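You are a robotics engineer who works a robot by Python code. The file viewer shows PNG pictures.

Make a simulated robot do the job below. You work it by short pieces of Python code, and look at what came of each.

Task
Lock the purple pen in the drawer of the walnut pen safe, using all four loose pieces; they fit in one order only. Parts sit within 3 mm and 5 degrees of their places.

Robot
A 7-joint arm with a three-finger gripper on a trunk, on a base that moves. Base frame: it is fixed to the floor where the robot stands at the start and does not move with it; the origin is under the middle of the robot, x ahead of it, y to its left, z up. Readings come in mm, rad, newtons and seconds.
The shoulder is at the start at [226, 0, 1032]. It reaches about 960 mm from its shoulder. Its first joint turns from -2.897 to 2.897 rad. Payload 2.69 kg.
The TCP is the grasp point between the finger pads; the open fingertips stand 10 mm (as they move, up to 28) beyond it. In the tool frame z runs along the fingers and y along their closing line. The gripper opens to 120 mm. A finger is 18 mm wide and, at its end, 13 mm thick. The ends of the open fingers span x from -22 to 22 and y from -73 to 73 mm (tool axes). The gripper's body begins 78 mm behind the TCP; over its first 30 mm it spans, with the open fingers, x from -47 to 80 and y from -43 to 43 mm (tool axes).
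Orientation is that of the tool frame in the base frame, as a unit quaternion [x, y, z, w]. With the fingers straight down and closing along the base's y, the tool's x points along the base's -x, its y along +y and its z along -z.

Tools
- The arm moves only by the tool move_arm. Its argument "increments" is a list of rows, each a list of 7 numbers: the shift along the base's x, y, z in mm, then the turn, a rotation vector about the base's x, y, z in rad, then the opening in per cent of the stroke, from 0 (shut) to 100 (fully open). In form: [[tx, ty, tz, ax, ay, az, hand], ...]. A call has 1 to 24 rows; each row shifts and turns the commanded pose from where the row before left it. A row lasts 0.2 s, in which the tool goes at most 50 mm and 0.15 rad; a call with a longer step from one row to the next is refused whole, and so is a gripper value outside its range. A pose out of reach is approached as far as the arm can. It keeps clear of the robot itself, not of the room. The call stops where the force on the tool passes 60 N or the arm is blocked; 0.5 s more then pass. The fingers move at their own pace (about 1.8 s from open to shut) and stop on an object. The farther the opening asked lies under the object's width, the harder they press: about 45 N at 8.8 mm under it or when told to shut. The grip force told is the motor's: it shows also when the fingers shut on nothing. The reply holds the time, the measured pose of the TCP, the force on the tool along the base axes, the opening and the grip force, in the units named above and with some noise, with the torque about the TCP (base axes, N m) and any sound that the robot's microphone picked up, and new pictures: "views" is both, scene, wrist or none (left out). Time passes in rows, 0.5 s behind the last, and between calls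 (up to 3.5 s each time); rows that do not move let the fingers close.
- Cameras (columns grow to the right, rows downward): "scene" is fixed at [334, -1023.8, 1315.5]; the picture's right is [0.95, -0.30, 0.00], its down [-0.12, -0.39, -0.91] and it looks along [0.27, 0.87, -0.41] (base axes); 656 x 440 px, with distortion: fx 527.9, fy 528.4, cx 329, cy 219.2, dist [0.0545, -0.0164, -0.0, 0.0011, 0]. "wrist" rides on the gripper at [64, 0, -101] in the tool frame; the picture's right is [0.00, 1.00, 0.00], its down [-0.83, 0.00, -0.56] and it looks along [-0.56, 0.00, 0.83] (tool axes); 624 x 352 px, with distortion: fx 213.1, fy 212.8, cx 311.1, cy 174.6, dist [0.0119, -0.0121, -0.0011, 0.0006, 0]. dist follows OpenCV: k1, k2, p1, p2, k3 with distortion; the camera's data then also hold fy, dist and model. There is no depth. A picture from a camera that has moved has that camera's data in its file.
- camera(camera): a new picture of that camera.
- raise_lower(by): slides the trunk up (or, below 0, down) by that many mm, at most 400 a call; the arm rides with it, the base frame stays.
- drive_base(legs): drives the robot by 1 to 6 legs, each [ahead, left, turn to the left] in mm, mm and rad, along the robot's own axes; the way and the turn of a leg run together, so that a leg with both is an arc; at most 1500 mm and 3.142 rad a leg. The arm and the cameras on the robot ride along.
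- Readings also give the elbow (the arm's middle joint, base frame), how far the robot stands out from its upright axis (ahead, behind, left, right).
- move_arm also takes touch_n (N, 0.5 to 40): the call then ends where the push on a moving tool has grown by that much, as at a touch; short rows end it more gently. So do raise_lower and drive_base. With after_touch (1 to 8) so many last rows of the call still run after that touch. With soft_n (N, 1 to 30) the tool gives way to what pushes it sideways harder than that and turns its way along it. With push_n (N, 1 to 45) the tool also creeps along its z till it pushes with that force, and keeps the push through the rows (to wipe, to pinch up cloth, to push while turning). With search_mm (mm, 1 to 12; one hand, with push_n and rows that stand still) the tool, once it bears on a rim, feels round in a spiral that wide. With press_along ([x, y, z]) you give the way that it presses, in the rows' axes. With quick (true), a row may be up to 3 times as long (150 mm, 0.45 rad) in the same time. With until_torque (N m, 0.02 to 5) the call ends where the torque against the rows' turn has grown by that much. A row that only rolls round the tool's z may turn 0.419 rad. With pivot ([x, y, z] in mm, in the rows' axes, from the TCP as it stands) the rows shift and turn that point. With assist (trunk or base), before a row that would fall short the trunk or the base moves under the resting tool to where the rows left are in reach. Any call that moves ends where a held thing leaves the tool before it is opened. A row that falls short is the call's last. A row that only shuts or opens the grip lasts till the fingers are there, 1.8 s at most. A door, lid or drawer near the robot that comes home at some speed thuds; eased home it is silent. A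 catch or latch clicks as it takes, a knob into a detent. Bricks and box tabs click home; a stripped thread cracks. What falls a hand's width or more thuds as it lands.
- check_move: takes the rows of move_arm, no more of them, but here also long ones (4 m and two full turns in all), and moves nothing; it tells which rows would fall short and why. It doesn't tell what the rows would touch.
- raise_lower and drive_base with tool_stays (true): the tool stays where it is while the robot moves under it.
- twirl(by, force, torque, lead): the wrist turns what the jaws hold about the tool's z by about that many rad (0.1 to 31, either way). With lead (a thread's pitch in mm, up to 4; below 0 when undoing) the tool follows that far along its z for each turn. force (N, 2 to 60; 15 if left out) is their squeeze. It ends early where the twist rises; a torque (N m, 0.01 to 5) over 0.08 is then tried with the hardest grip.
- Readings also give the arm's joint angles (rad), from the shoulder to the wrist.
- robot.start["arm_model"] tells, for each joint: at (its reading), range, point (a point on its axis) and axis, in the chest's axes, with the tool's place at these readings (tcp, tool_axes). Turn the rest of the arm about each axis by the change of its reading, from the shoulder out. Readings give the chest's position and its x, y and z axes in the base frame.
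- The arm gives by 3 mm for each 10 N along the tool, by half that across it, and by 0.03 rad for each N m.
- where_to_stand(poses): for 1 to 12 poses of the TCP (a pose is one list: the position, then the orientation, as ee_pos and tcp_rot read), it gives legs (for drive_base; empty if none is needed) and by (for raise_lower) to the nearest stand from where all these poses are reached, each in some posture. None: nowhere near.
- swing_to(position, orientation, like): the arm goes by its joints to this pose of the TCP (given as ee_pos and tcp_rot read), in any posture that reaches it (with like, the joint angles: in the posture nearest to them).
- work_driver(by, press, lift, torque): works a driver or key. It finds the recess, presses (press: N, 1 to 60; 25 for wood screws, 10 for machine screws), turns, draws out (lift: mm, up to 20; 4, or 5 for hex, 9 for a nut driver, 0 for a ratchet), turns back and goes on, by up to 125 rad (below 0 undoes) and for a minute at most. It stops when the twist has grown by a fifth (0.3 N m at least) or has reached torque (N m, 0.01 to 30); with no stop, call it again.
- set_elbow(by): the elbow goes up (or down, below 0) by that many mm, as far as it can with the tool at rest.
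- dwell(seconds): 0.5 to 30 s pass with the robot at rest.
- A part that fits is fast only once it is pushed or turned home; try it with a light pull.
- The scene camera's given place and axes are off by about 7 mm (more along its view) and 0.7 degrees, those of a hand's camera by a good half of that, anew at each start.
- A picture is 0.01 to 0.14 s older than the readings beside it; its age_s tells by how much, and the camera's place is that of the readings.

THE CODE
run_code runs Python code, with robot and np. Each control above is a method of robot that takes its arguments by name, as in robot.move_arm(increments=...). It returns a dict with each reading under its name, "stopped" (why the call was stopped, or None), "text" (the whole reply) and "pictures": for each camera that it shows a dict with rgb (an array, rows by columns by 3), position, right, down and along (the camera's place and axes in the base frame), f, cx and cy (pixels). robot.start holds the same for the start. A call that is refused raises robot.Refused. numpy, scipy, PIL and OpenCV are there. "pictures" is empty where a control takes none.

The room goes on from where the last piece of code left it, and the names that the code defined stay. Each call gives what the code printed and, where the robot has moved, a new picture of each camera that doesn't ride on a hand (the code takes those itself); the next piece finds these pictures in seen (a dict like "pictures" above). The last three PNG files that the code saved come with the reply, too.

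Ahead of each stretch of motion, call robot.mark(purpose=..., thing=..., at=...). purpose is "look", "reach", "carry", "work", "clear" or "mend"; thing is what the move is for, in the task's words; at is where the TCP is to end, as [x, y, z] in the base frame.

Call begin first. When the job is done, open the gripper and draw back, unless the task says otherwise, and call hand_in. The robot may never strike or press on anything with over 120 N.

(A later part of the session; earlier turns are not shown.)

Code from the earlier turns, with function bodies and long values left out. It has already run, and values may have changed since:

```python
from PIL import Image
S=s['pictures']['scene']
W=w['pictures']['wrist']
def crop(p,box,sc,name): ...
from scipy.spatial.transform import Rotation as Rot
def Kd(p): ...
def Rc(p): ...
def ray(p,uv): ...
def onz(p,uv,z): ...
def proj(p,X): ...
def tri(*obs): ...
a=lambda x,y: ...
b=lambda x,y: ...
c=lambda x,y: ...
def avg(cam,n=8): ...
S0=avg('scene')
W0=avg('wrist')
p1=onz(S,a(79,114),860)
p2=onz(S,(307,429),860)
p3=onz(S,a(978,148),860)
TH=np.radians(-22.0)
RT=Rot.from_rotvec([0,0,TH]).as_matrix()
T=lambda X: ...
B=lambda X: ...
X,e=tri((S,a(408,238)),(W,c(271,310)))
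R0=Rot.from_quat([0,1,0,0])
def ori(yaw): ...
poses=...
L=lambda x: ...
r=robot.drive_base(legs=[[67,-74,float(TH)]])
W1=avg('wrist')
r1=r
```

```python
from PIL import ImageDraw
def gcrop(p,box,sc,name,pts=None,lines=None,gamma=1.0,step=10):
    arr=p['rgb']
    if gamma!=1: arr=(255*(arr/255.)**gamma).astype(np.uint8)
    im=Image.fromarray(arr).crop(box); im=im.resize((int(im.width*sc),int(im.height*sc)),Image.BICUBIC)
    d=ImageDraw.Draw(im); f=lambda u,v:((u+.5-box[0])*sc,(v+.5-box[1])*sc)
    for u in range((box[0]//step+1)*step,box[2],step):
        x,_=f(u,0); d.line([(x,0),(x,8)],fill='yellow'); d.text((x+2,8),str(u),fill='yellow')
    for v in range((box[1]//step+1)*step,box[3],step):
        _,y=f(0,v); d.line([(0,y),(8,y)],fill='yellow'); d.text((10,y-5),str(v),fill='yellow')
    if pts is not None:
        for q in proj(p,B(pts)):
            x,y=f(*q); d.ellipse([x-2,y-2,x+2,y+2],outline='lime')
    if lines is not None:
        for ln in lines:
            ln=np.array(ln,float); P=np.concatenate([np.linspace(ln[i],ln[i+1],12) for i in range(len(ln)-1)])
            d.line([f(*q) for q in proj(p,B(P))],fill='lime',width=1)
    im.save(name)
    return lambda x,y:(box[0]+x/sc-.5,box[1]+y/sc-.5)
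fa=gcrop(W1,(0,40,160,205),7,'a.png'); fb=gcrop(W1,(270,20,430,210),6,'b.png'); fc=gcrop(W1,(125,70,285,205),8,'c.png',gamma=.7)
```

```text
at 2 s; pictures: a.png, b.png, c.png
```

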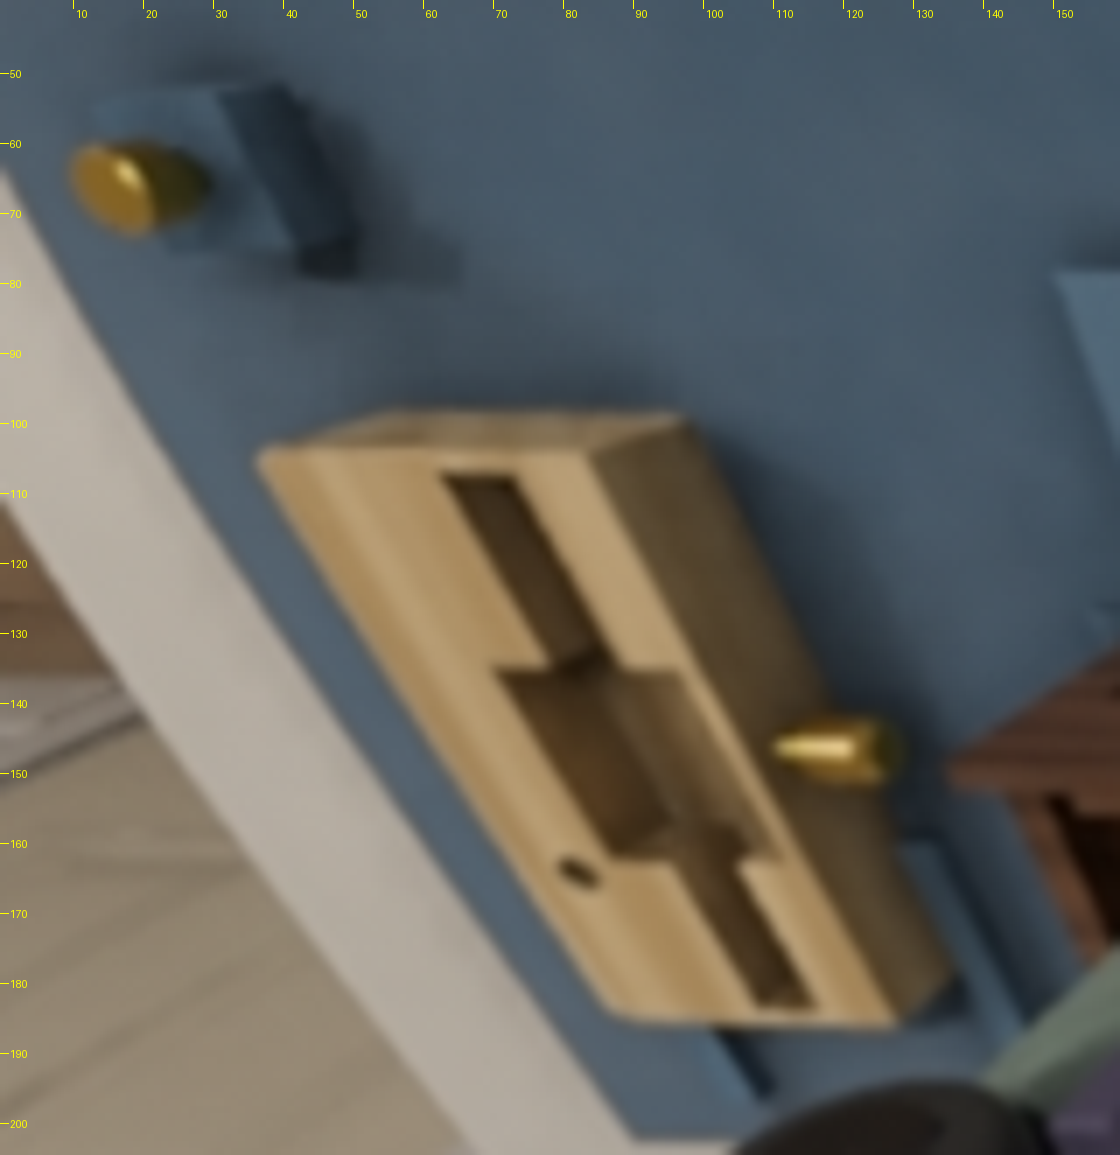

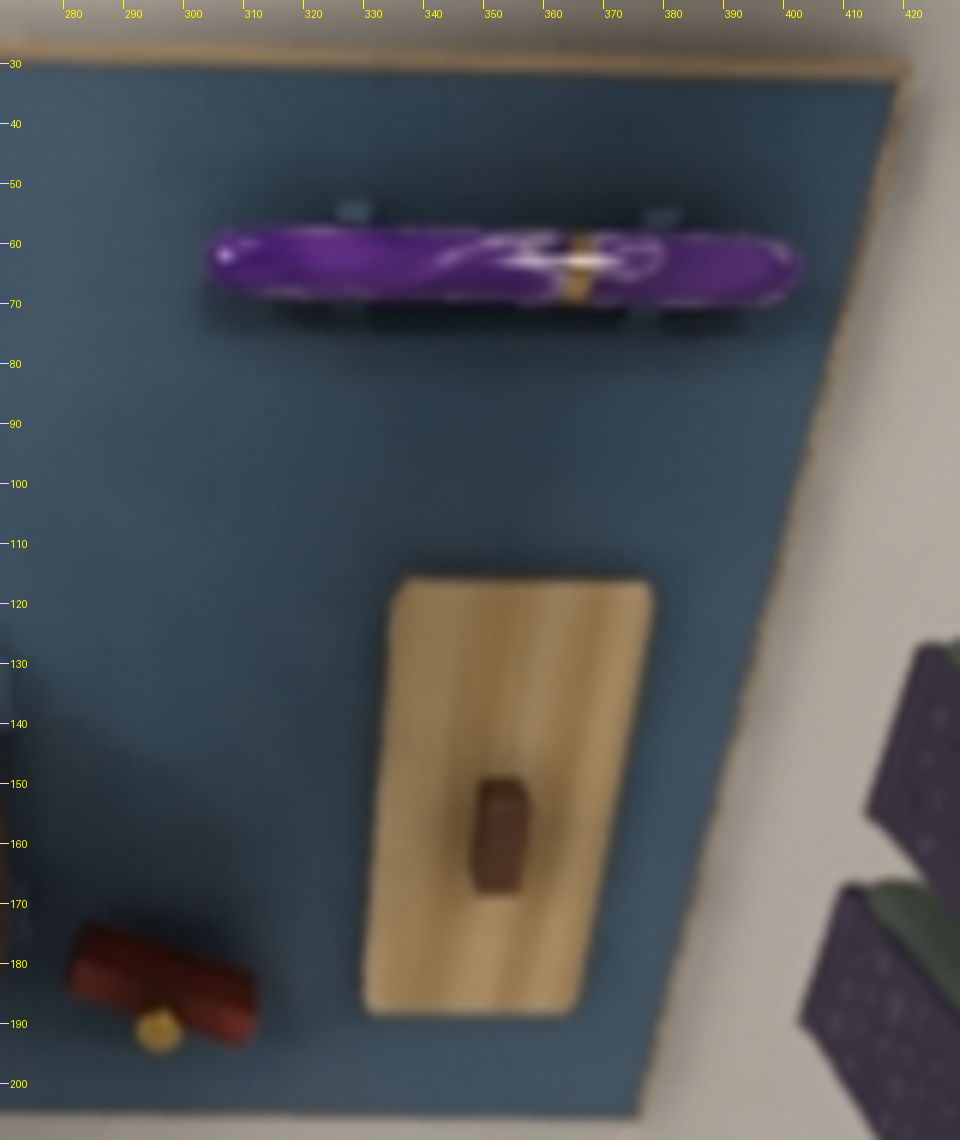

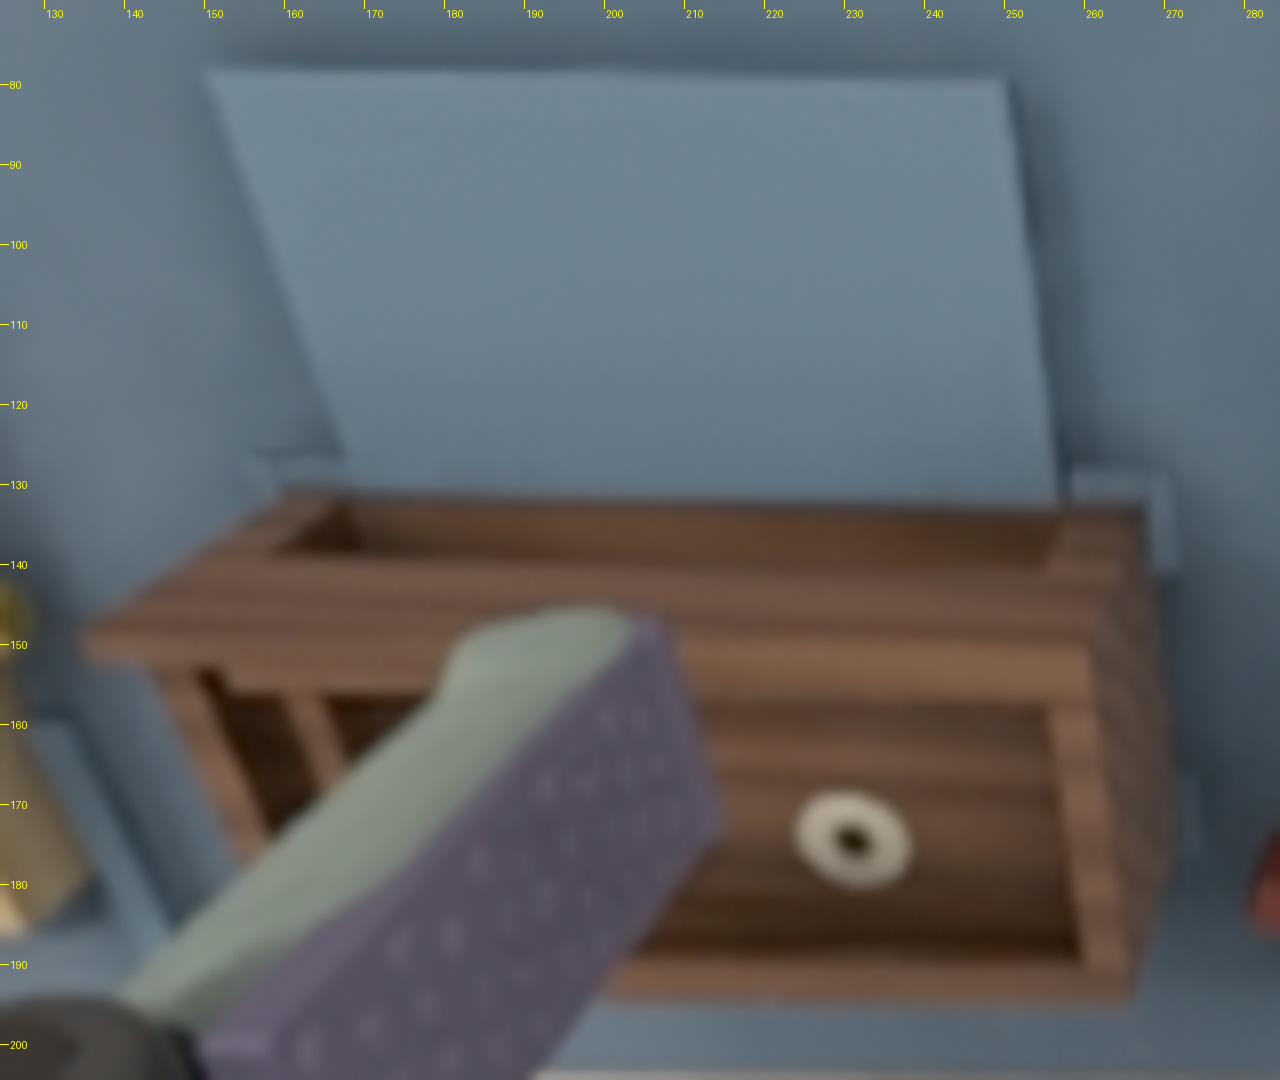

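```python
from scipy.optimize import least_squares
sa=lambda x,y:(385+x/8-.5,200+y/8-.5); sb=lambda x,y:(385+x/9-.5,325+y/9-.5); w0=lambda x,y:(x/6-.5,70+y/6-.5)
V={'S':S0,'W0':W0,'W1':W1}
OBS={
'mat1':{'S':a(79,114),'W0':w0(1234,290),'W1':fb(896,82)},
'mat3':{'S':sa(860,120),'W0':w0(1124,988),'W1':fb(638,1118)},
'washer':{'S':sa(588,443),'W0':w0(91,617),'W1':fc(853,840)},
'plat1':{'S':a(243,418),'W0':w0(268,172),'W1':fc(1005,80)},
'plat2':{'S':a(233,698),'W1':fc(203,69)},
'safeTL':{'S':sa(282,202),'W0':w0(180,572),'W1':fc(1090,648)},
'safeTR':{'S':sa(686,217),'W0':w0(256,797),'W1':fc(1135,1002)},
'safeNL':{'S':sa(353,633),'W1':fc(80,634)},
'safeFLb':{'W0':w0(400,458),'W1':fc(1146,507)},
'dr1':{'S':sb(68,107),'W1':fa(583,452)},
'dr2':{'S':sb(1143,184),'W1':fa(899,1027)},
'drhole':{'S':sb(881,443),'W1':fa(579,873)},
'slot1':{'S':sb(102,188),'W1':fa(515,475)},
'slot2':{'S':sb(1138,263),'W1':fa(818,1009)},
'slot3':{'S':sb(1161,343),'W1':fa(757,1007)},
'slot4':{'S':sb(102,264),'W1':fa(440,472)},
'w1':{'S':sb(417,154),'W1':fa(680,671)},
'w2':{'S':sb(793,181),'W1':fa(783,864)},
'w3':{'S':sb(837,386),'W1':fa(609,860)},
'w4':{'S':sb(441,357),'W1':fa(493,667)},
'pintop':{'S':b(198,284),'W1':fa(113,190)},
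'keytop':{'W0':w0(541,808),'W1':fb(159,1031)},
'penA':{'W0':w0(556,208),'W1':fb(207,262)},
'penB':{'W0':w0(1117,399),'W1':fb(802,271)},
}
def corr(p,x):
    q=dict(p); R=Rc(p); Rn=(R.T@Rot.from_rotvec(x[3:6]).as_matrix()).T
    q['position']=p['position']+R.T@x[:3]; q['right'],q['down'],q['along']=Rn; return q
EXTRA=[]
def BA(show=True):
    global XS,XW,P,C
    names=[n for n in OBS if len(OBS[n])>1]; vn=[v for v in V if v!='S']
    P0=[tri(*[(V[v],uv) for v,uv in OBS[n].items()])[0] for n in names]
    nv=len(vn)
    def cams(x):
        C={'S':corr(V['S'],x[:6])}
        for i,v in enumerate(vn): C[v]=corr(V[v],x[6:12]+x[12+6*i:18+6*i])
        return C
    def res(x):
        C=cams(x); Ps=x[12+6*nv:].reshape(-1,3); r=[x[:3]/[4,4,7],x[3:6]/.008,x[6:9]/[2.5,2.5,4],x[9:12]/.005]
        for i,v in enumerate(vn): r+= [x[12+6*i:15+6*i]/(1.5 if v=='W0' else .4),x[15+6*i:18+6*i]/.0015]
        for v in V:
            idx=[i for i,n in enumerate(names) if v in OBS[n]]
            if idx: r.append(((proj(C[v],Ps[idx])-[OBS[names[i]][v] for i in idx])/.45).ravel())
        Pd={n:T(p) for n,p in zip(names,Ps)}
        for e in EXTRA: r.append(np.atleast_1d(e(Pd,x[:6],x[6:12])))
        return np.concatenate(r)
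    s=least_squares(res,np.concatenate([np.zeros(12+6*nv),np.ravel(P0)]),loss='soft_l1',f_scale=2,x_scale='jac')
    x=s.x; XS,XW=x[:6],x[6:12]; C=cams(x); P={n:T(p) for n,p in zip(names,x[12+6*nv:].reshape(-1,3))}
    print('scene',XS[:3],np.degrees(XS[3:]),'wrist',XW[:3],np.degrees(XW[3:]))
    if show:
        for n in names: print(n,P[n],{v:round(float(np.linalg.norm(proj(C[v],B(P[n]))[0]-uv)),1) for v,uv in OBS[n].items()})
BA()
oz=lambda v,uv,z:T(onz(C[v],uv,z))
def onplane(v,uv,ax,val):
    o,d=ray(C[v] if isinstance(v,str) else v,uv); o=T(o); d=T(d); return o+d*(val-o[ax])/d[ax]
print('pen dia',oz('W1',fb(400,227),877),oz('W1',fb(400,301),877),oz('W1',fb(720,232),877),oz('W1',fb(720,307),877))
print('rests',oz('W1',fb(352,210),872),oz('W1',fb(662,216),872))
uc=(P['dr1'][0]+P['dr2'][0])/2
print('knob',onplane('W1',fa(876,752),0,uc),onplane('W1',fa(785,750),0,uc))
```

```text
scene [0.42 1.49 7.98] [-0.52  0.41  0.16] wrist [-0.16  0.94 -1.17] [-0.13  0.16 -0.02]
mat1 [648.76 230.75 849.82] {'S': 0.5, 'W0': 0.2, 'W1': 0.3}
mat3 [963.35 226.06 848.95] {'S': 0.1, 'W0': 0.3, 'W1': 0.3}
washer [847.78 -50.35 898.13] {'S': 0.1, 'W0': 0.2, 'W1': 0.3}
plat1 [706.62  -5.27 859.01] {'S': 0.3, 'W0': 0.3, 'W1': 0.5}
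plat2 [ 704.35 -151.01  860.46] {'S': 0.2, 'W1': 0.2}
safeTL [790.32  11.04 921.51] {'S': 0.4, 'W0': 0.4, 'W1': 0.1}
safeTR [874.04   9.28 921.24] {'S': 0.2, 'W0': 0.3, 'W1': 0.5}
safeNL [ 787.18 -169.02  922.62] {'S': 0.1, 'W1': 0.1}
safeFLb [790.09  11.   857.8 ] {'W0': 0.2, 'W1': 0.2}
dr1 [ 735.04 -250.1   881.93] {'S': 0.0, 'W1': 0.0}
dr2 [ 885.49 -254.48  881.33] {'S': 0.1, 'W1': 0.1}
drhole [ 838.23 -312.21  881.72] {'S': 0.0, 'W1': 0.1}
slot1 [ 739.4  -267.87  881.77] {'S': 0.2, 'W1': 0.2}
slot2 [ 880.1  -272.89  881.86] {'S': 0.2, 'W1': 0.2}
slot3 [ 879.4  -289.    881.58] {'S': 0.1, 'W1': 0.1}
slot4 [ 738.62 -284.3   881.69] {'S': 0.2, 'W1': 0.2}
w1 [ 784.34 -256.57  881.64] {'S': 0.1, 'W1': 0.1}
w2 [ 835.98 -259.13  882.  ] {'S': 0.3, 'W1': 0.4}
w3 [ 834.39 -301.97  882.07] {'S': 0.1, 'W1': 0.1}
w4 [ 783.04 -299.9   881.7 ] {'S': 0.1, 'W1': 0.2}
pintop [ 681.34 -316.46  885.56] {'S': 0.1, 'W1': 0.1}
keytop [892.95  56.33 886.47] {'W0': 0.3, 'W1': 0.3}
penA [683.29  74.25 867.94] {'W0': 0.1, 'W1': 0.1}
penB [684.73 211.18 867.36] {'W0': 0.6, 'W1': 0.4}
pen dia [675.47 117.16 877.  ] [690.19 118.18 877.  ] [676.41 187.87 877.  ] [691.41 191.01 877.  ]
rests [672.62 106.8  872.  ] [673.74 175.92 872.  ]
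knob [ 810.27 -231.57  870.98] [ 810.27 -254.68  869.93]
at 2 s; pictures: none, as the robot has not moved
```

```python
last=r1; HAND=100.
def pose(r=None):
    r=r or last; R=Rot.from_quat(r['tcp_rot']); e=(Rot.from_rotvec([0,0,-TH])*R*R0.inv()).as_euler('zyx',degrees=True)
    return T(r['ee_pos']),e
def show(r=None):
    r=r or last; p,e=pose(r)
    print('t',r['clock'],'pos',p,'yaw,tiltv,tiltu',e,'F',T(r.get('mean force',r['ft_force'])),'M',T(r['moment']),'w',r['width'],'gf',r['finger_force'],'stop',r['stopped'],'q',r['joint angles'],'elb',T(r['elbow']))
    ex=[l for l in r['text'].split('\n') if l.split(':')[0] not in ('clock','ee_pos','tcp_rot','ft_force','mean force','moment','width','finger_force','joint angles','elbow','trunk travel left (down, up)','robot x, y, heading','stands out','chest position','chest axes')]
    if ex: print('   ',ex)
def rows_path(wps,R1=None,hand=None,step=35,astep=.13,rot_span=(0,1),hand_span=(0,1),nmin=1,start=None,ease=True):
    p0=T(last['ee_pos']) if start is None else np.array(start,float); Ra=Rot.from_quat(last['tcp_rot'])
    pts=np.array([p0]+[np.array(w,float) for w in wps])
    for it in range(3):   # round the corners
        if len(pts)>2:
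            q=[pts[0]]
            for i in range(1,len(pts)-1):
                for j in(i-1,i+1):
                    d=pts[j]-pts[i]; n=np.linalg.norm(d); q.append(pts[i]+d/max(n,1e-9)*min(n*.3,20))
            pts=np.array(q+[pts[-1]])
    s=np.r_[0,np.cumsum(np.linalg.norm(np.diff(pts,axis=0),axis=1))]; s[-1]+=1e-9
    rv=np.zeros(3) if R1 is None else (R1*Ra.inv()).as_rotvec()
    h1=HAND if hand is None else hand
    for n in range(nmin,60):
        t=np.linspace(0,1,n+1); t=(.6*t+.4*(3*t**2-2*t**3)) if ease else t
        Pp=np.array([np.interp(t*s[-1],s,pts[:,k]) for k in range(3)]).T
        fr=np.clip((np.linspace(0,1,n+1)-rot_span[0])/(rot_span[1]-rot_span[0]),0,1)
        if np.linalg.norm(np.diff(Pp,axis=0),axis=1).max()<=step and np.diff(fr).max()*np.linalg.norm(rv)<=astep: break
    fh=np.linspace(0,1,n+1)>hand_span[0]
    return [L(B(Pp[i+1]-Pp[i]))+L(rv*(fr[i+1]-fr[i]))+[float(h1 if fh[i+1] else HAND)] for i in range(n)]
def run(rows,**k):
    global last,HAND
    assert len(rows)<=24,len(rows)
    last=robot.move_arm(increments=rows,**k); HAND=rows[-1][6]; show(); return last
RD={}
def snap(n):
    V[n]=avg('wrist'); RD[n]=last; C[n]=corr(V[n],XW); return C[n]
robot.mark(purpose='reach',thing='purple pen',at=L(B([684,143,887])))
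rows=rows_path([(684,143,950)],ori(-90.6),hand=27)
print(len(rows),robot.check_move(increments=rows)['text'])
run(rows)
snap('W2'); S2=avg('scene')
crop(V['W2'],(0,0,624,352),2.4,'c.png'); fa=gcrop(S2,(320,110,420,250),7,'a.png')
```

```text
13 every row is in reach
t 5.4 pos [685.21 142.24 948.8 ] yaw,tiltv,tiltu [-91.     0.16  -0.03] F [ 0.45 -0.04 -0.2 ] M [ 0.03 -0.03 -0.02] w 32.6 gf 0.0 stop None q [-1.511, 1.766, 1.29, 1.97, -1.866, -1.747, 1.07] elb [ 361.34  287.17 1113.  ]
    ["joints allow a turn about the tool's z of: [1.92, -1.571]"]
at 5 s; pictures: scene, c.png, a.png
```

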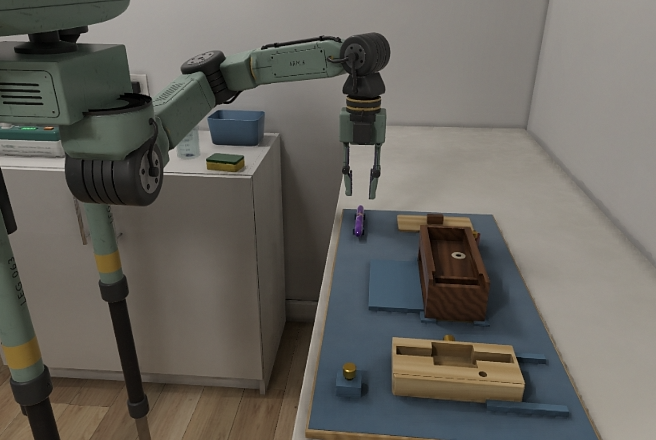

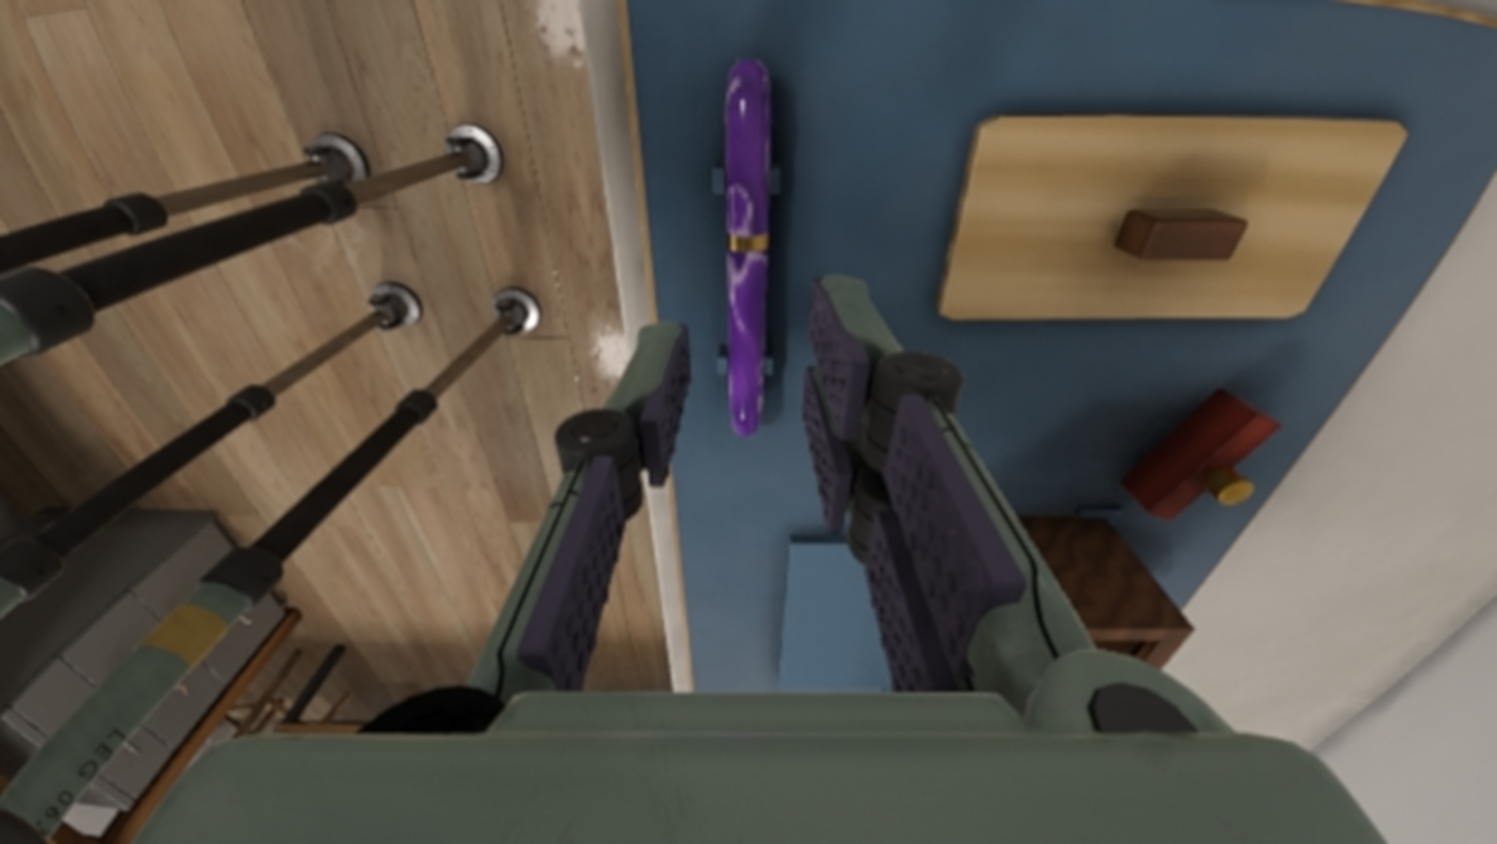

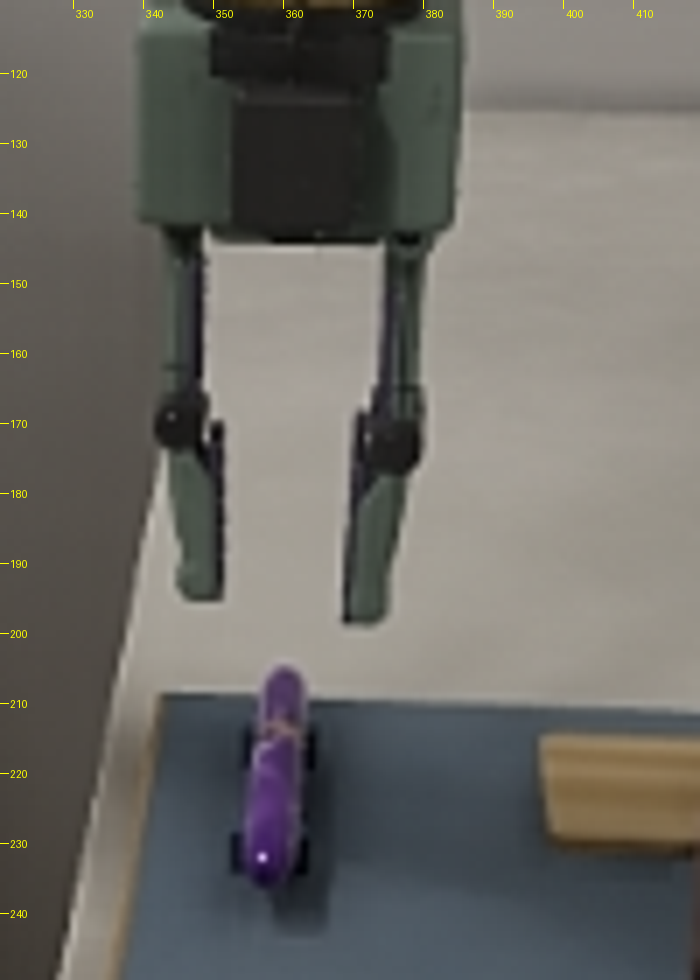

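```python
f2s=fa
fa=gcrop(V['W2'],(250,10,390,240),5,'a.png'); fb=gcrop(V['W2'],(380,30,600,150),6,'b.png'); fc=gcrop(V['W2'],(415,150,555,290),7,'c.png',gamma=.7)
```

```text
at 5 s; pictures: a.png, b.png, c.png
```

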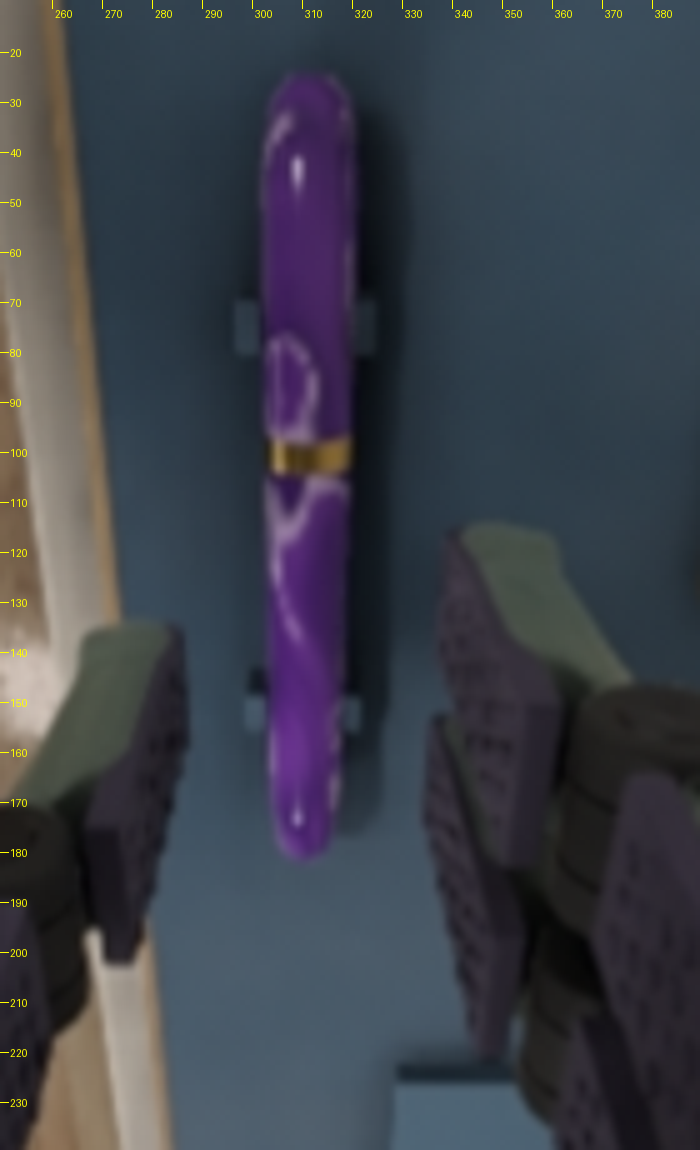

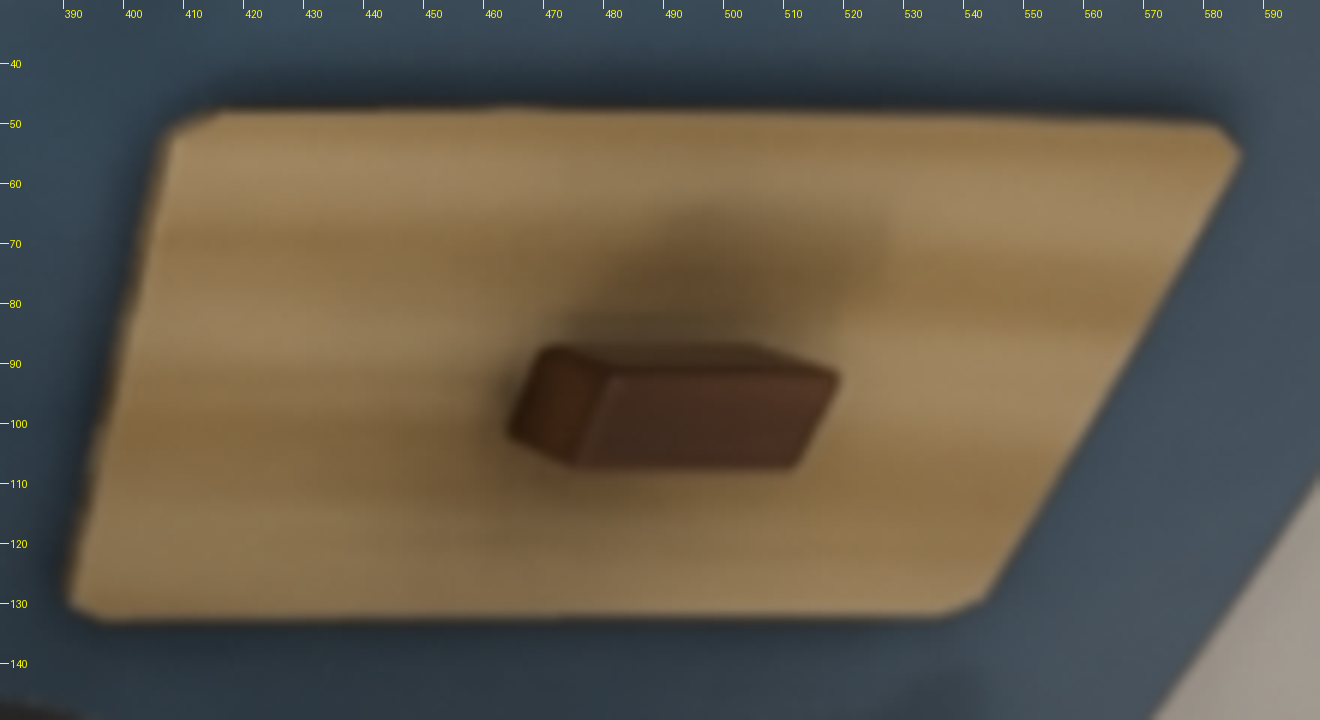

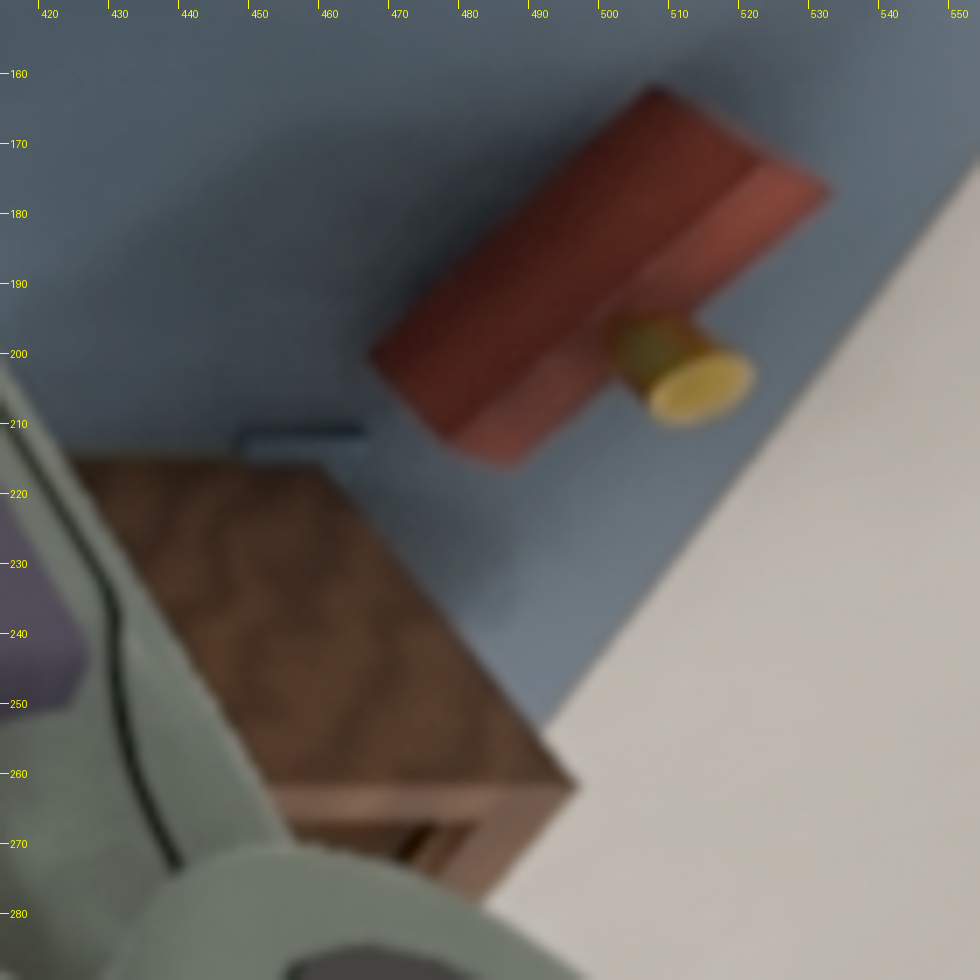

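```python
w1b=lambda x,y:(270+x/6-.5,20+y/6-.5)
def add(n,**k): OBS.setdefault(n,{}).update(k)
add('plat1',W2=fa(395,1083)); add('safeTR',W2=fc(582,786)); add('keytop',W2=fc(701,389))
add('lidA',W2=fb(177,110),W1=w1b(657,580),S=sa(96,119)); add('lidB',W2=fb(1258,124),W1=w1b(574,1016),S=sa(675,141))
add('lidC',W2=fb(975,615),W1=w1b(361,1015)); add('lidD',W2=fb(66,622),W1=w1b(393,577),W0=w0(811,505))
add('lh1',W2=fb(612,372),S=sa(338,106)); add('lh2',W2=fb(843,371),S=sa(464,110),W1=w1b(521,895));add('lh3',W2=fb(795,469),W1=w1b(475,895))
add('keyA',W2=fc(835,191),W1=w1b(246,1049)); add('keyB',W2=fc(515,472),W1=w1b(67,996));add('keyAb',W2=fc(655,82),W1=w1b(257,975)); add('keyBb',W2=fc(367,355),W1=w1b(88,923))
add('band',W2=fa(310,457),W1=w1b(579,267))
add('restB',W2=fa(305,326),W1=w1b(653,268));add('restA',W2=fa(303,713),W1=w1b(351,262))
add('thumb',W2=fa(190,735),S=f2s(223,601)); add('fing2',W2=fa(423,812),S=f2s(343,624))
BA()
def tool_ray(v,uv):
    o,d=ray(C[v],uv); R=Rot.from_quat(RD[v]['tcp_rot']).inv(); return R.apply(o-RD[v]['ee_pos']),R.apply(d)
def tool_plane(v,uv,ax,val):
    o,d=tool_ray(v,uv); return o+d*(val-o[ax])/d[ax]
for uv,x in [((184,625),9),((190,735),-9),((445,530),22),((436,655),4),((430,716),-4),((423,812),-22)]: print(tool_plane('W2',fa(*uv),0,x))
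print(tool_ray('W2',(311,175)))
for z in (866,869,872): print(z,[oz('W2',fa(*q),z)[:2] for q in [(310,72),(260,200),(356,200),(269,750),(341,750),(301,861)]])
```

```text
scene [-0.08  0.97  8.57] [-0.51  0.42  0.06] wrist [ 0.12  0.55 -1.33] [-0.21  0.14 -0.04]
mat1 [648.75 230.55 850.68] {'S': 0.6, 'W0': 0.2, 'W1': 0.3}
mat3 [962.62 225.9  850.41] {'S': 0.1, 'W0': 0.3, 'W1': 0.2}
washer [847.33 -49.98 899.2 ] {'S': 0.1, 'W0': 0.2, 'W1': 0.2}
plat1 [706.26  -4.9  859.88] {'S': 0.3, 'W0': 0.5, 'W1': 0.3, 'W2': 0.3}
plat2 [ 704.23 -150.46  861.11] {'S': 0.1, 'W1': 0.1}
safeTL [789.87  11.36 922.52] {'S': 0.4, 'W0': 0.4, 'W1': 0.2}
safeTR [873.61   9.68 922.35] {'S': 0.2, 'W0': 0.4, 'W1': 0.5, 'W2': 0.1}
safeNL [ 786.87 -168.39  923.35] {'S': 0.1, 'W1': 0.1}
safeFLb [789.66  11.41 859.11] {'W0': 0.2, 'W1': 0.2}
dr1 [ 734.88 -249.46  882.56] {'S': 0.0, 'W1': 0.0}
dr2 [ 885.21 -253.82  882.25] {'S': 0.1, 'W1': 0.1}
drhole [ 838.01 -311.53  882.53] {'S': 0.1, 'W1': 0.1}
slot1 [ 739.25 -267.22  882.41] {'S': 0.2, 'W1': 0.3}
slot2 [ 879.83 -272.22  882.76] {'S': 0.2, 'W1': 0.3}
slot3 [ 879.13 -288.32  882.48] {'S': 0.1, 'W1': 0.1}
slot4 [ 738.47 -283.64  882.32] {'S': 0.2, 'W1': 0.2}
w1 [ 784.14 -255.92  882.36] {'S': 0.1, 'W1': 0.1}
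w2 [ 835.74 -258.47  882.82] {'S': 0.3, 'W1': 0.4}
w3 [ 834.17 -301.29  882.88] {'S': 0.1, 'W1': 0.1}
w4 [ 782.86 -299.23  882.41] {'S': 0.1, 'W1': 0.2}
pintop [ 681.24 -315.81  886.07] {'S': 0.1, 'W1': 0.1}
keytop [892.28  56.9  888.73] {'W0': 0.7, 'W1': 0.1, 'W2': 0.3}
penA [683.18  74.45 868.96] {'W0': 0.1, 'W1': 0.1}
penB [684.67 211.04 868.24] {'W0': 0.6, 'W1': 0.5}
lidA [761.55 194.94 857.69] {'W2': 0.2, 'W1': 0.3, 'S': 0.0}
lidB [910.01 194.62 857.16] {'W2': 0.1, 'W1': 0.4, 'S': 0.4}
lidC [911.42 122.65 855.74] {'W2': 0.0, 'W1': 0.0}
lidD [761.46 123.52 857.34] {'W2': 0.3, 'W1': 0.7, 'W0': 0.3}
lh1 [819.16 165.84 876.09] {'W2': 0.1, 'S': 0.2}
lh2 [850.26 165.77 875.79] {'W2': 0.1, 'S': 0.3, 'W1': 0.1}
lh3 [851.66 152.38 874.29] {'W2': 0.0, 'W1': 0.1}
keyA [908.1   83.3  876.35] {'W2': 0.2, 'W1': 0.5}
keyB [887.17  27.32 876.34] {'W2': 0.1, 'W1': 0.3}
keyAb [897.4   87.58 852.62] {'W2': 0.1, 'W1': 0.2}
keyBb [875.12  32.31 852.71] {'W2': 0.2, 'W1': 0.4}
band [684.56 158.94 872.5 ] {'W2': 0.4, 'W1': 0.6}
restB [684.36 177.66 866.35] {'W2': 0.2, 'W1': 0.3}
restA [683.32 107.77 866.12] {'W2': 0.2, 'W1': 0.2}
thumb [667.93 134.32 922.28] {'W2': 0.0, 'S': 0.1}
fing2 [701.24 120.94 921.94] {'W2': 0.0, 'S': 0.1}
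[  9.   -16.83  24.9 ]
[ -9.   -17.28  28.  ]
[22.   15.85 24.21]
[ 4.   16.45 27.16]
[-4.   16.01 24.85]
[-22.    16.64  28.37]
(array([  64.83,   -1.51, -104.15]), array([-0.56,  0.01,  0.83]))
866 [array([685.19, 210.84]), array([677.53, 195.13]), array([692.04, 195.01]), array([676.18,  99.39]), array([690.72,  99.28]), array([682.32,  71.62])]
869 [array([685.19, 210.78]), array([677.65, 195.32]), array([691.93, 195.2 ]), array([676.32, 101.12]), array([690.63, 101.01]), array([682.36,  73.79])]
872 [array([685.18, 210.72]), array([677.78, 195.52]), array([691.82, 195.4 ]), array([676.46, 102.84]), array([690.54, 102.74]), array([682.41,  75.97])]
at 5 s; pictures: none, as the robot has not moved
```

```python
robot.mark(purpose='reach',thing='purple pen',at=L(B([683.8,142.4,891.5])))
rows=rows_path([(683.8,142.4,891.5)],ori(-90.8),step=18)
rows+=[[0]*6+[HAND],[0]*6+[7.5],[0]*6+[7.5]]
run(rows)
snap('W3'); S3=avg('scene')
crop(V['W3'],(0,0,624,352),2.4,'c.png'); fa=gcrop(S3,(320,150,420,260),8,'a.png')
```

```text
t 7.7 pos [683.06 140.62 892.  ] yaw,tiltv,tiltu [-90.75  -0.25  -0.03] F [1.74 0.15 0.04] M [ 0.01 -0.09  0.01] w 13.8 gf 19.2 stop None q [-1.529, 1.695, 1.389, 2.037, -1.761, -1.672, 1.051] elb [ 358.5   290.98 1082.2 ]
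    ["joints allow a turn about the tool's z of: [1.92, -2.793]"]
at 8 s; pictures: scene, c.png, a.png
```

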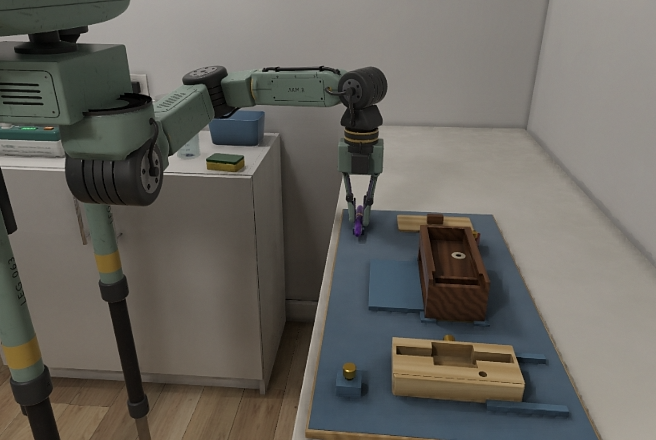

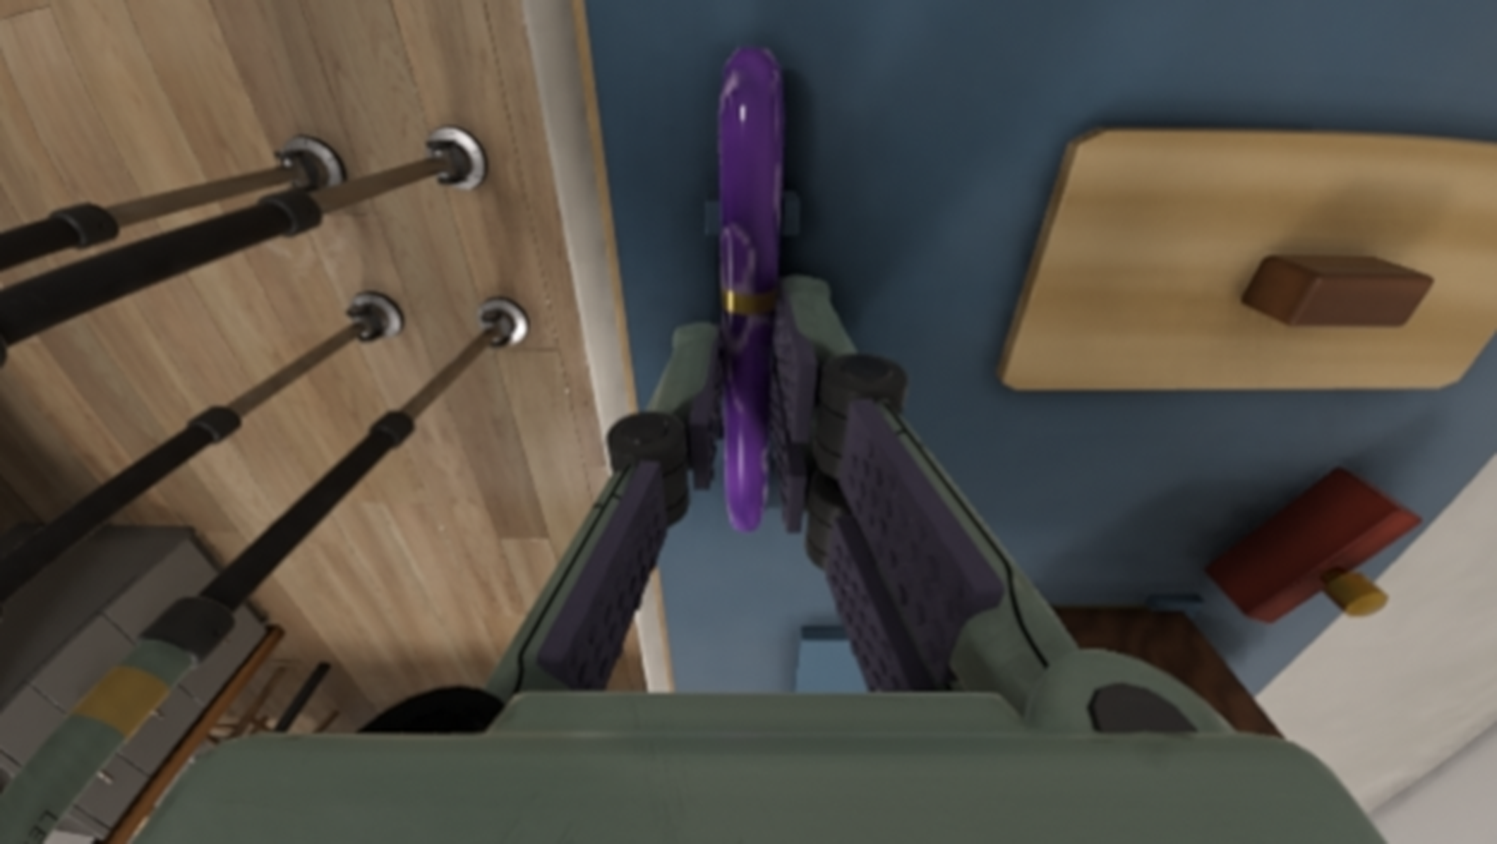

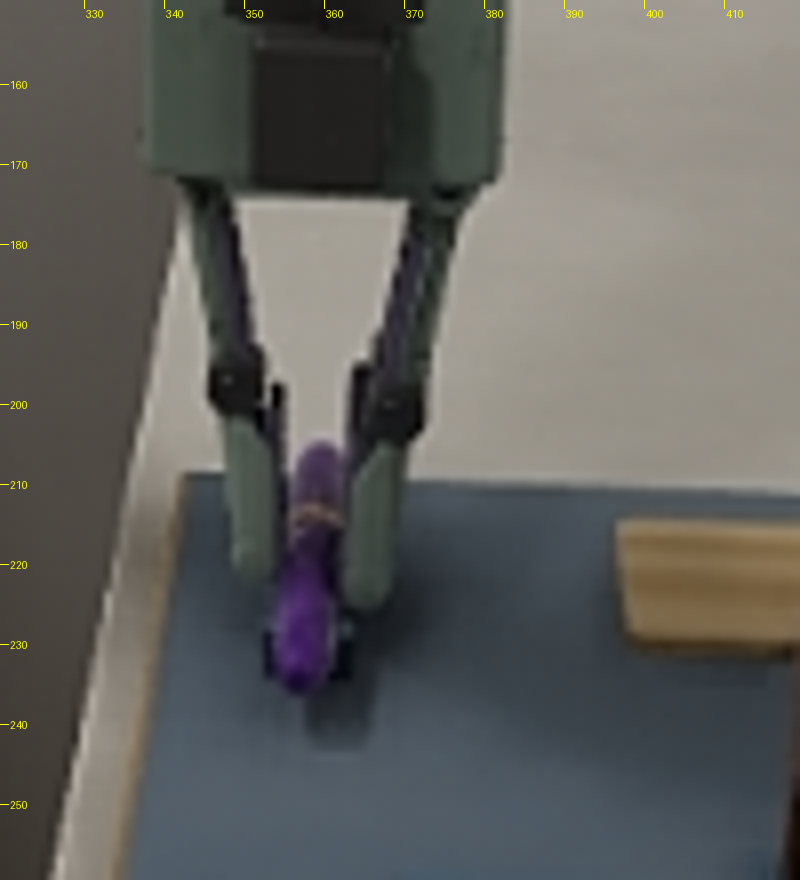

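```python
robot.mark(purpose='carry',thing='purple pen',at=L(B([809,-278,897])))
rows=rows_path([(684,140,950),(715,-70,985)],ori(-25),rot_span=(.2,1),step=42,astep=.145)
run(rows)
snap('W4')
crop(V['W4'],(0,0,624,352),2.4,'c.png')
print(np.array([T(robot.camera(camera='wrist')['pictures']['wrist']['position']) for i in range(5)]))
f3=gcrop(V['W3'],(250,10,390,280),4,'a.png'); f4=gcrop(V['W4'],(250,10,390,280),4,'b.png')
```

```text
t 9.2 pos [697.04  34.75 967.  ] yaw,tiltv,tiltu [-59.33  -0.07   0.22] F [0.33 0.24 0.5 ] M [ 0.02 -0.01 -0.01] w 8.8 gf 0.1 stop stopped in row 6: the held thing left the tool; the commanded pose is now the measured one q [-1.342, 1.916, 1.306, 2.04, -1.993, -1.641, 0.271] elb [ 413.42  257.3  1163.5 ]
    ["joints allow a turn about the tool's z of: [2.793, -0.524]", 'stopped in row 6: the held thing left the tool; the commanded pose is now the measured one']
[[ 663.41   88.35 1069.2 ]
 [ 663.41   88.35 1069.2 ]
 [ 663.41   88.35 1069.2 ]
 [ 663.41   88.35 1069.2 ]
 [ 663.41   88.35 1069.2 ]]
at 9 s; pictures: scene, c.png, a.png, b.png
```

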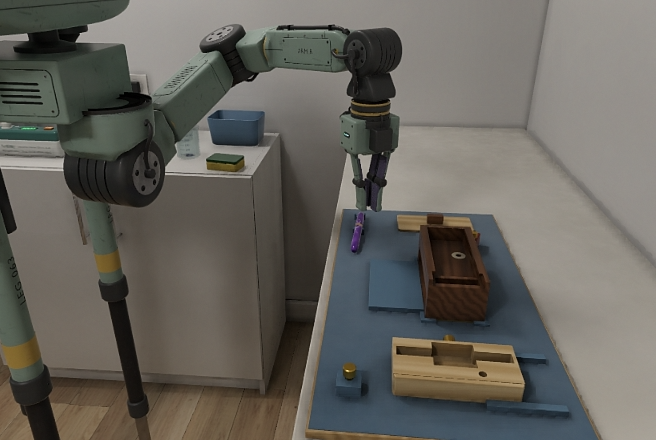

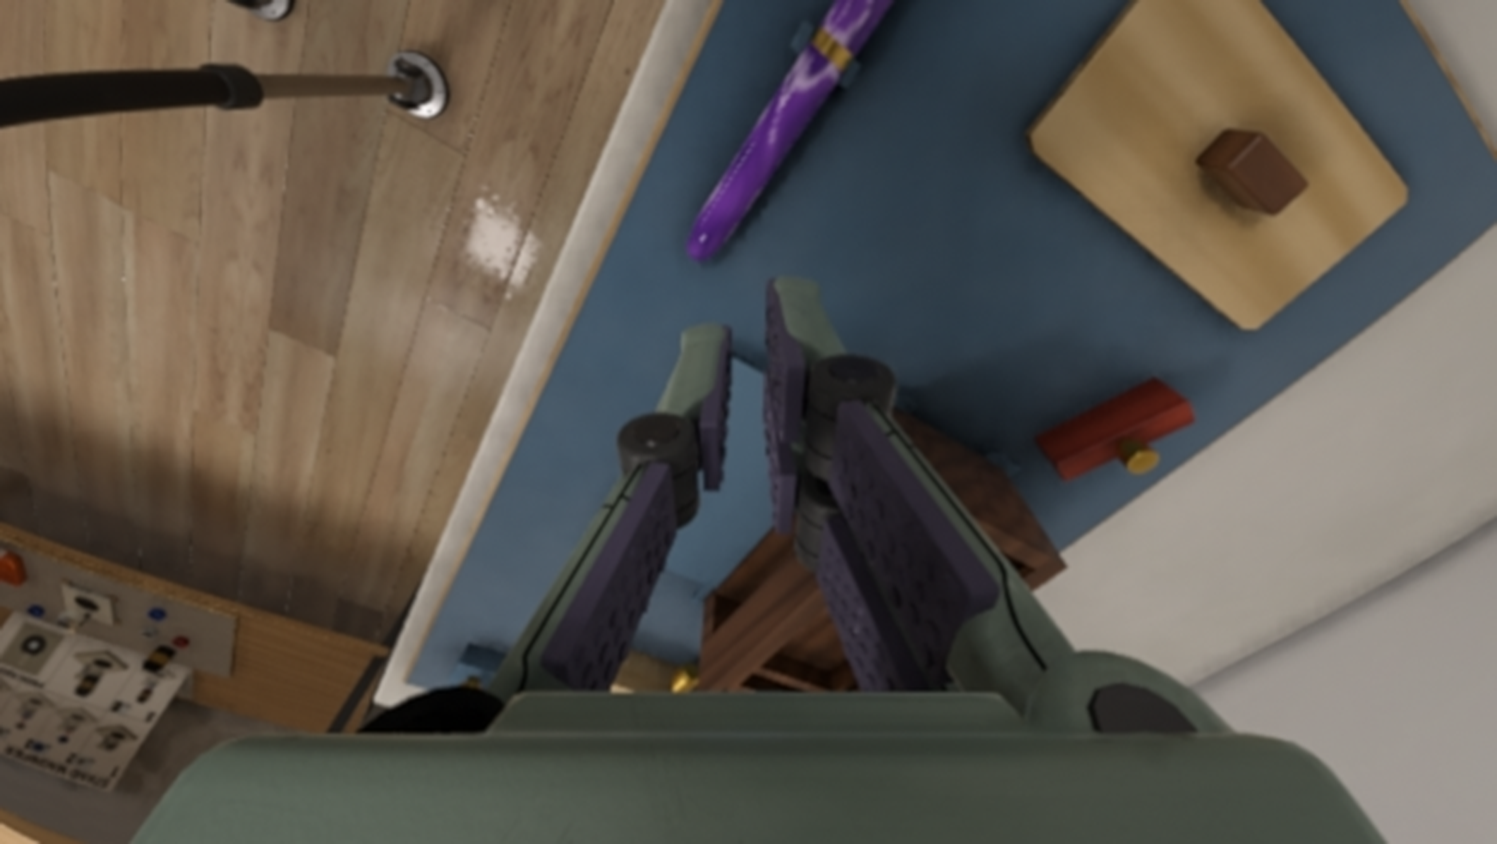

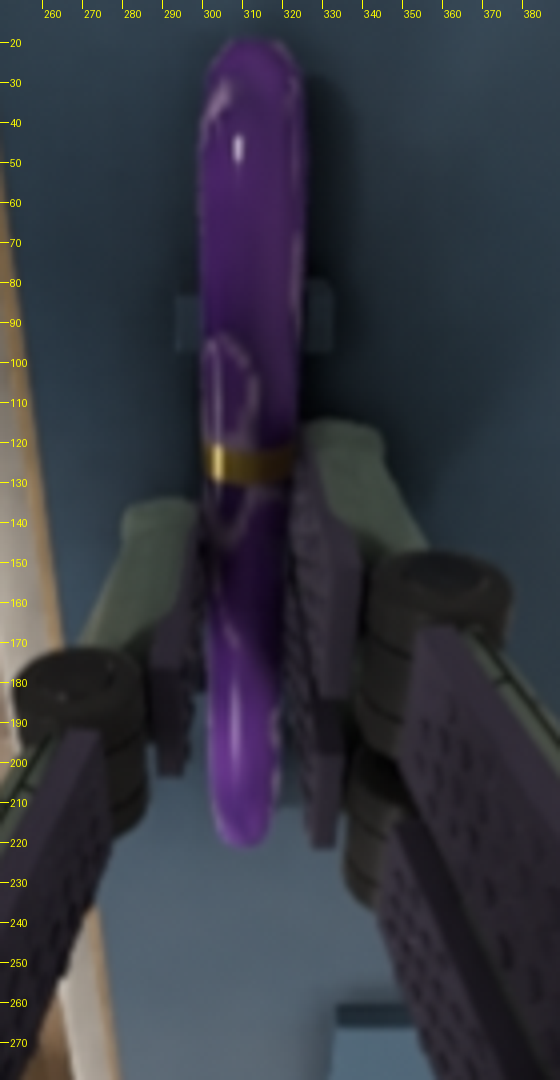

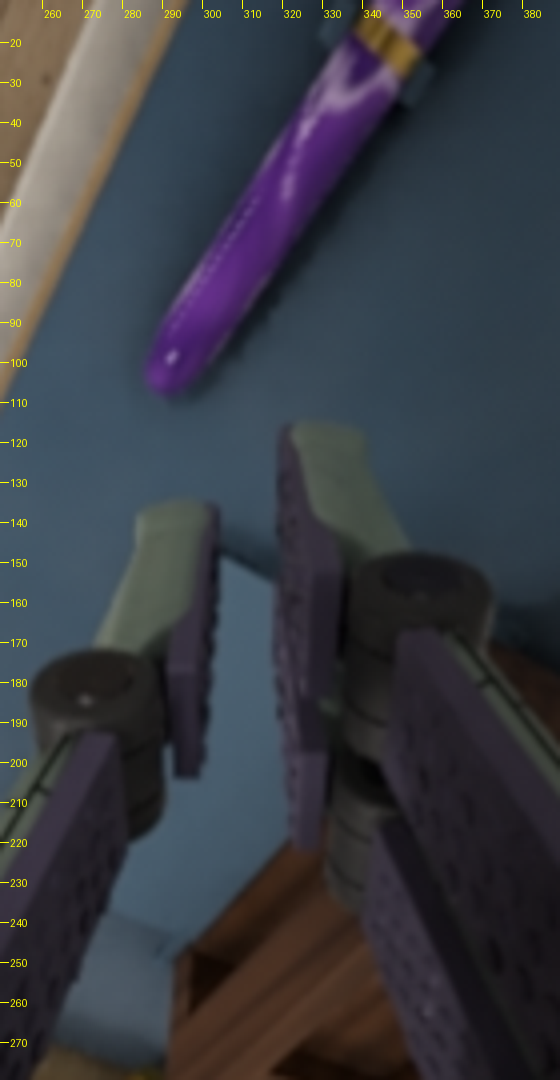

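```python
S4=avg('scene')
fa=gcrop(S4,(335,195,395,265),14,'a.png',step=5); fb=gcrop(V['W4'],(270,0,600,260),4.5,'b.png',gamma=.7); fc=gcrop(V['W3'],(320,40,624,290),4.5,'c.png',gamma=.7)
```

```text
at 9 s; pictures: a.png, b.png, c.png
```

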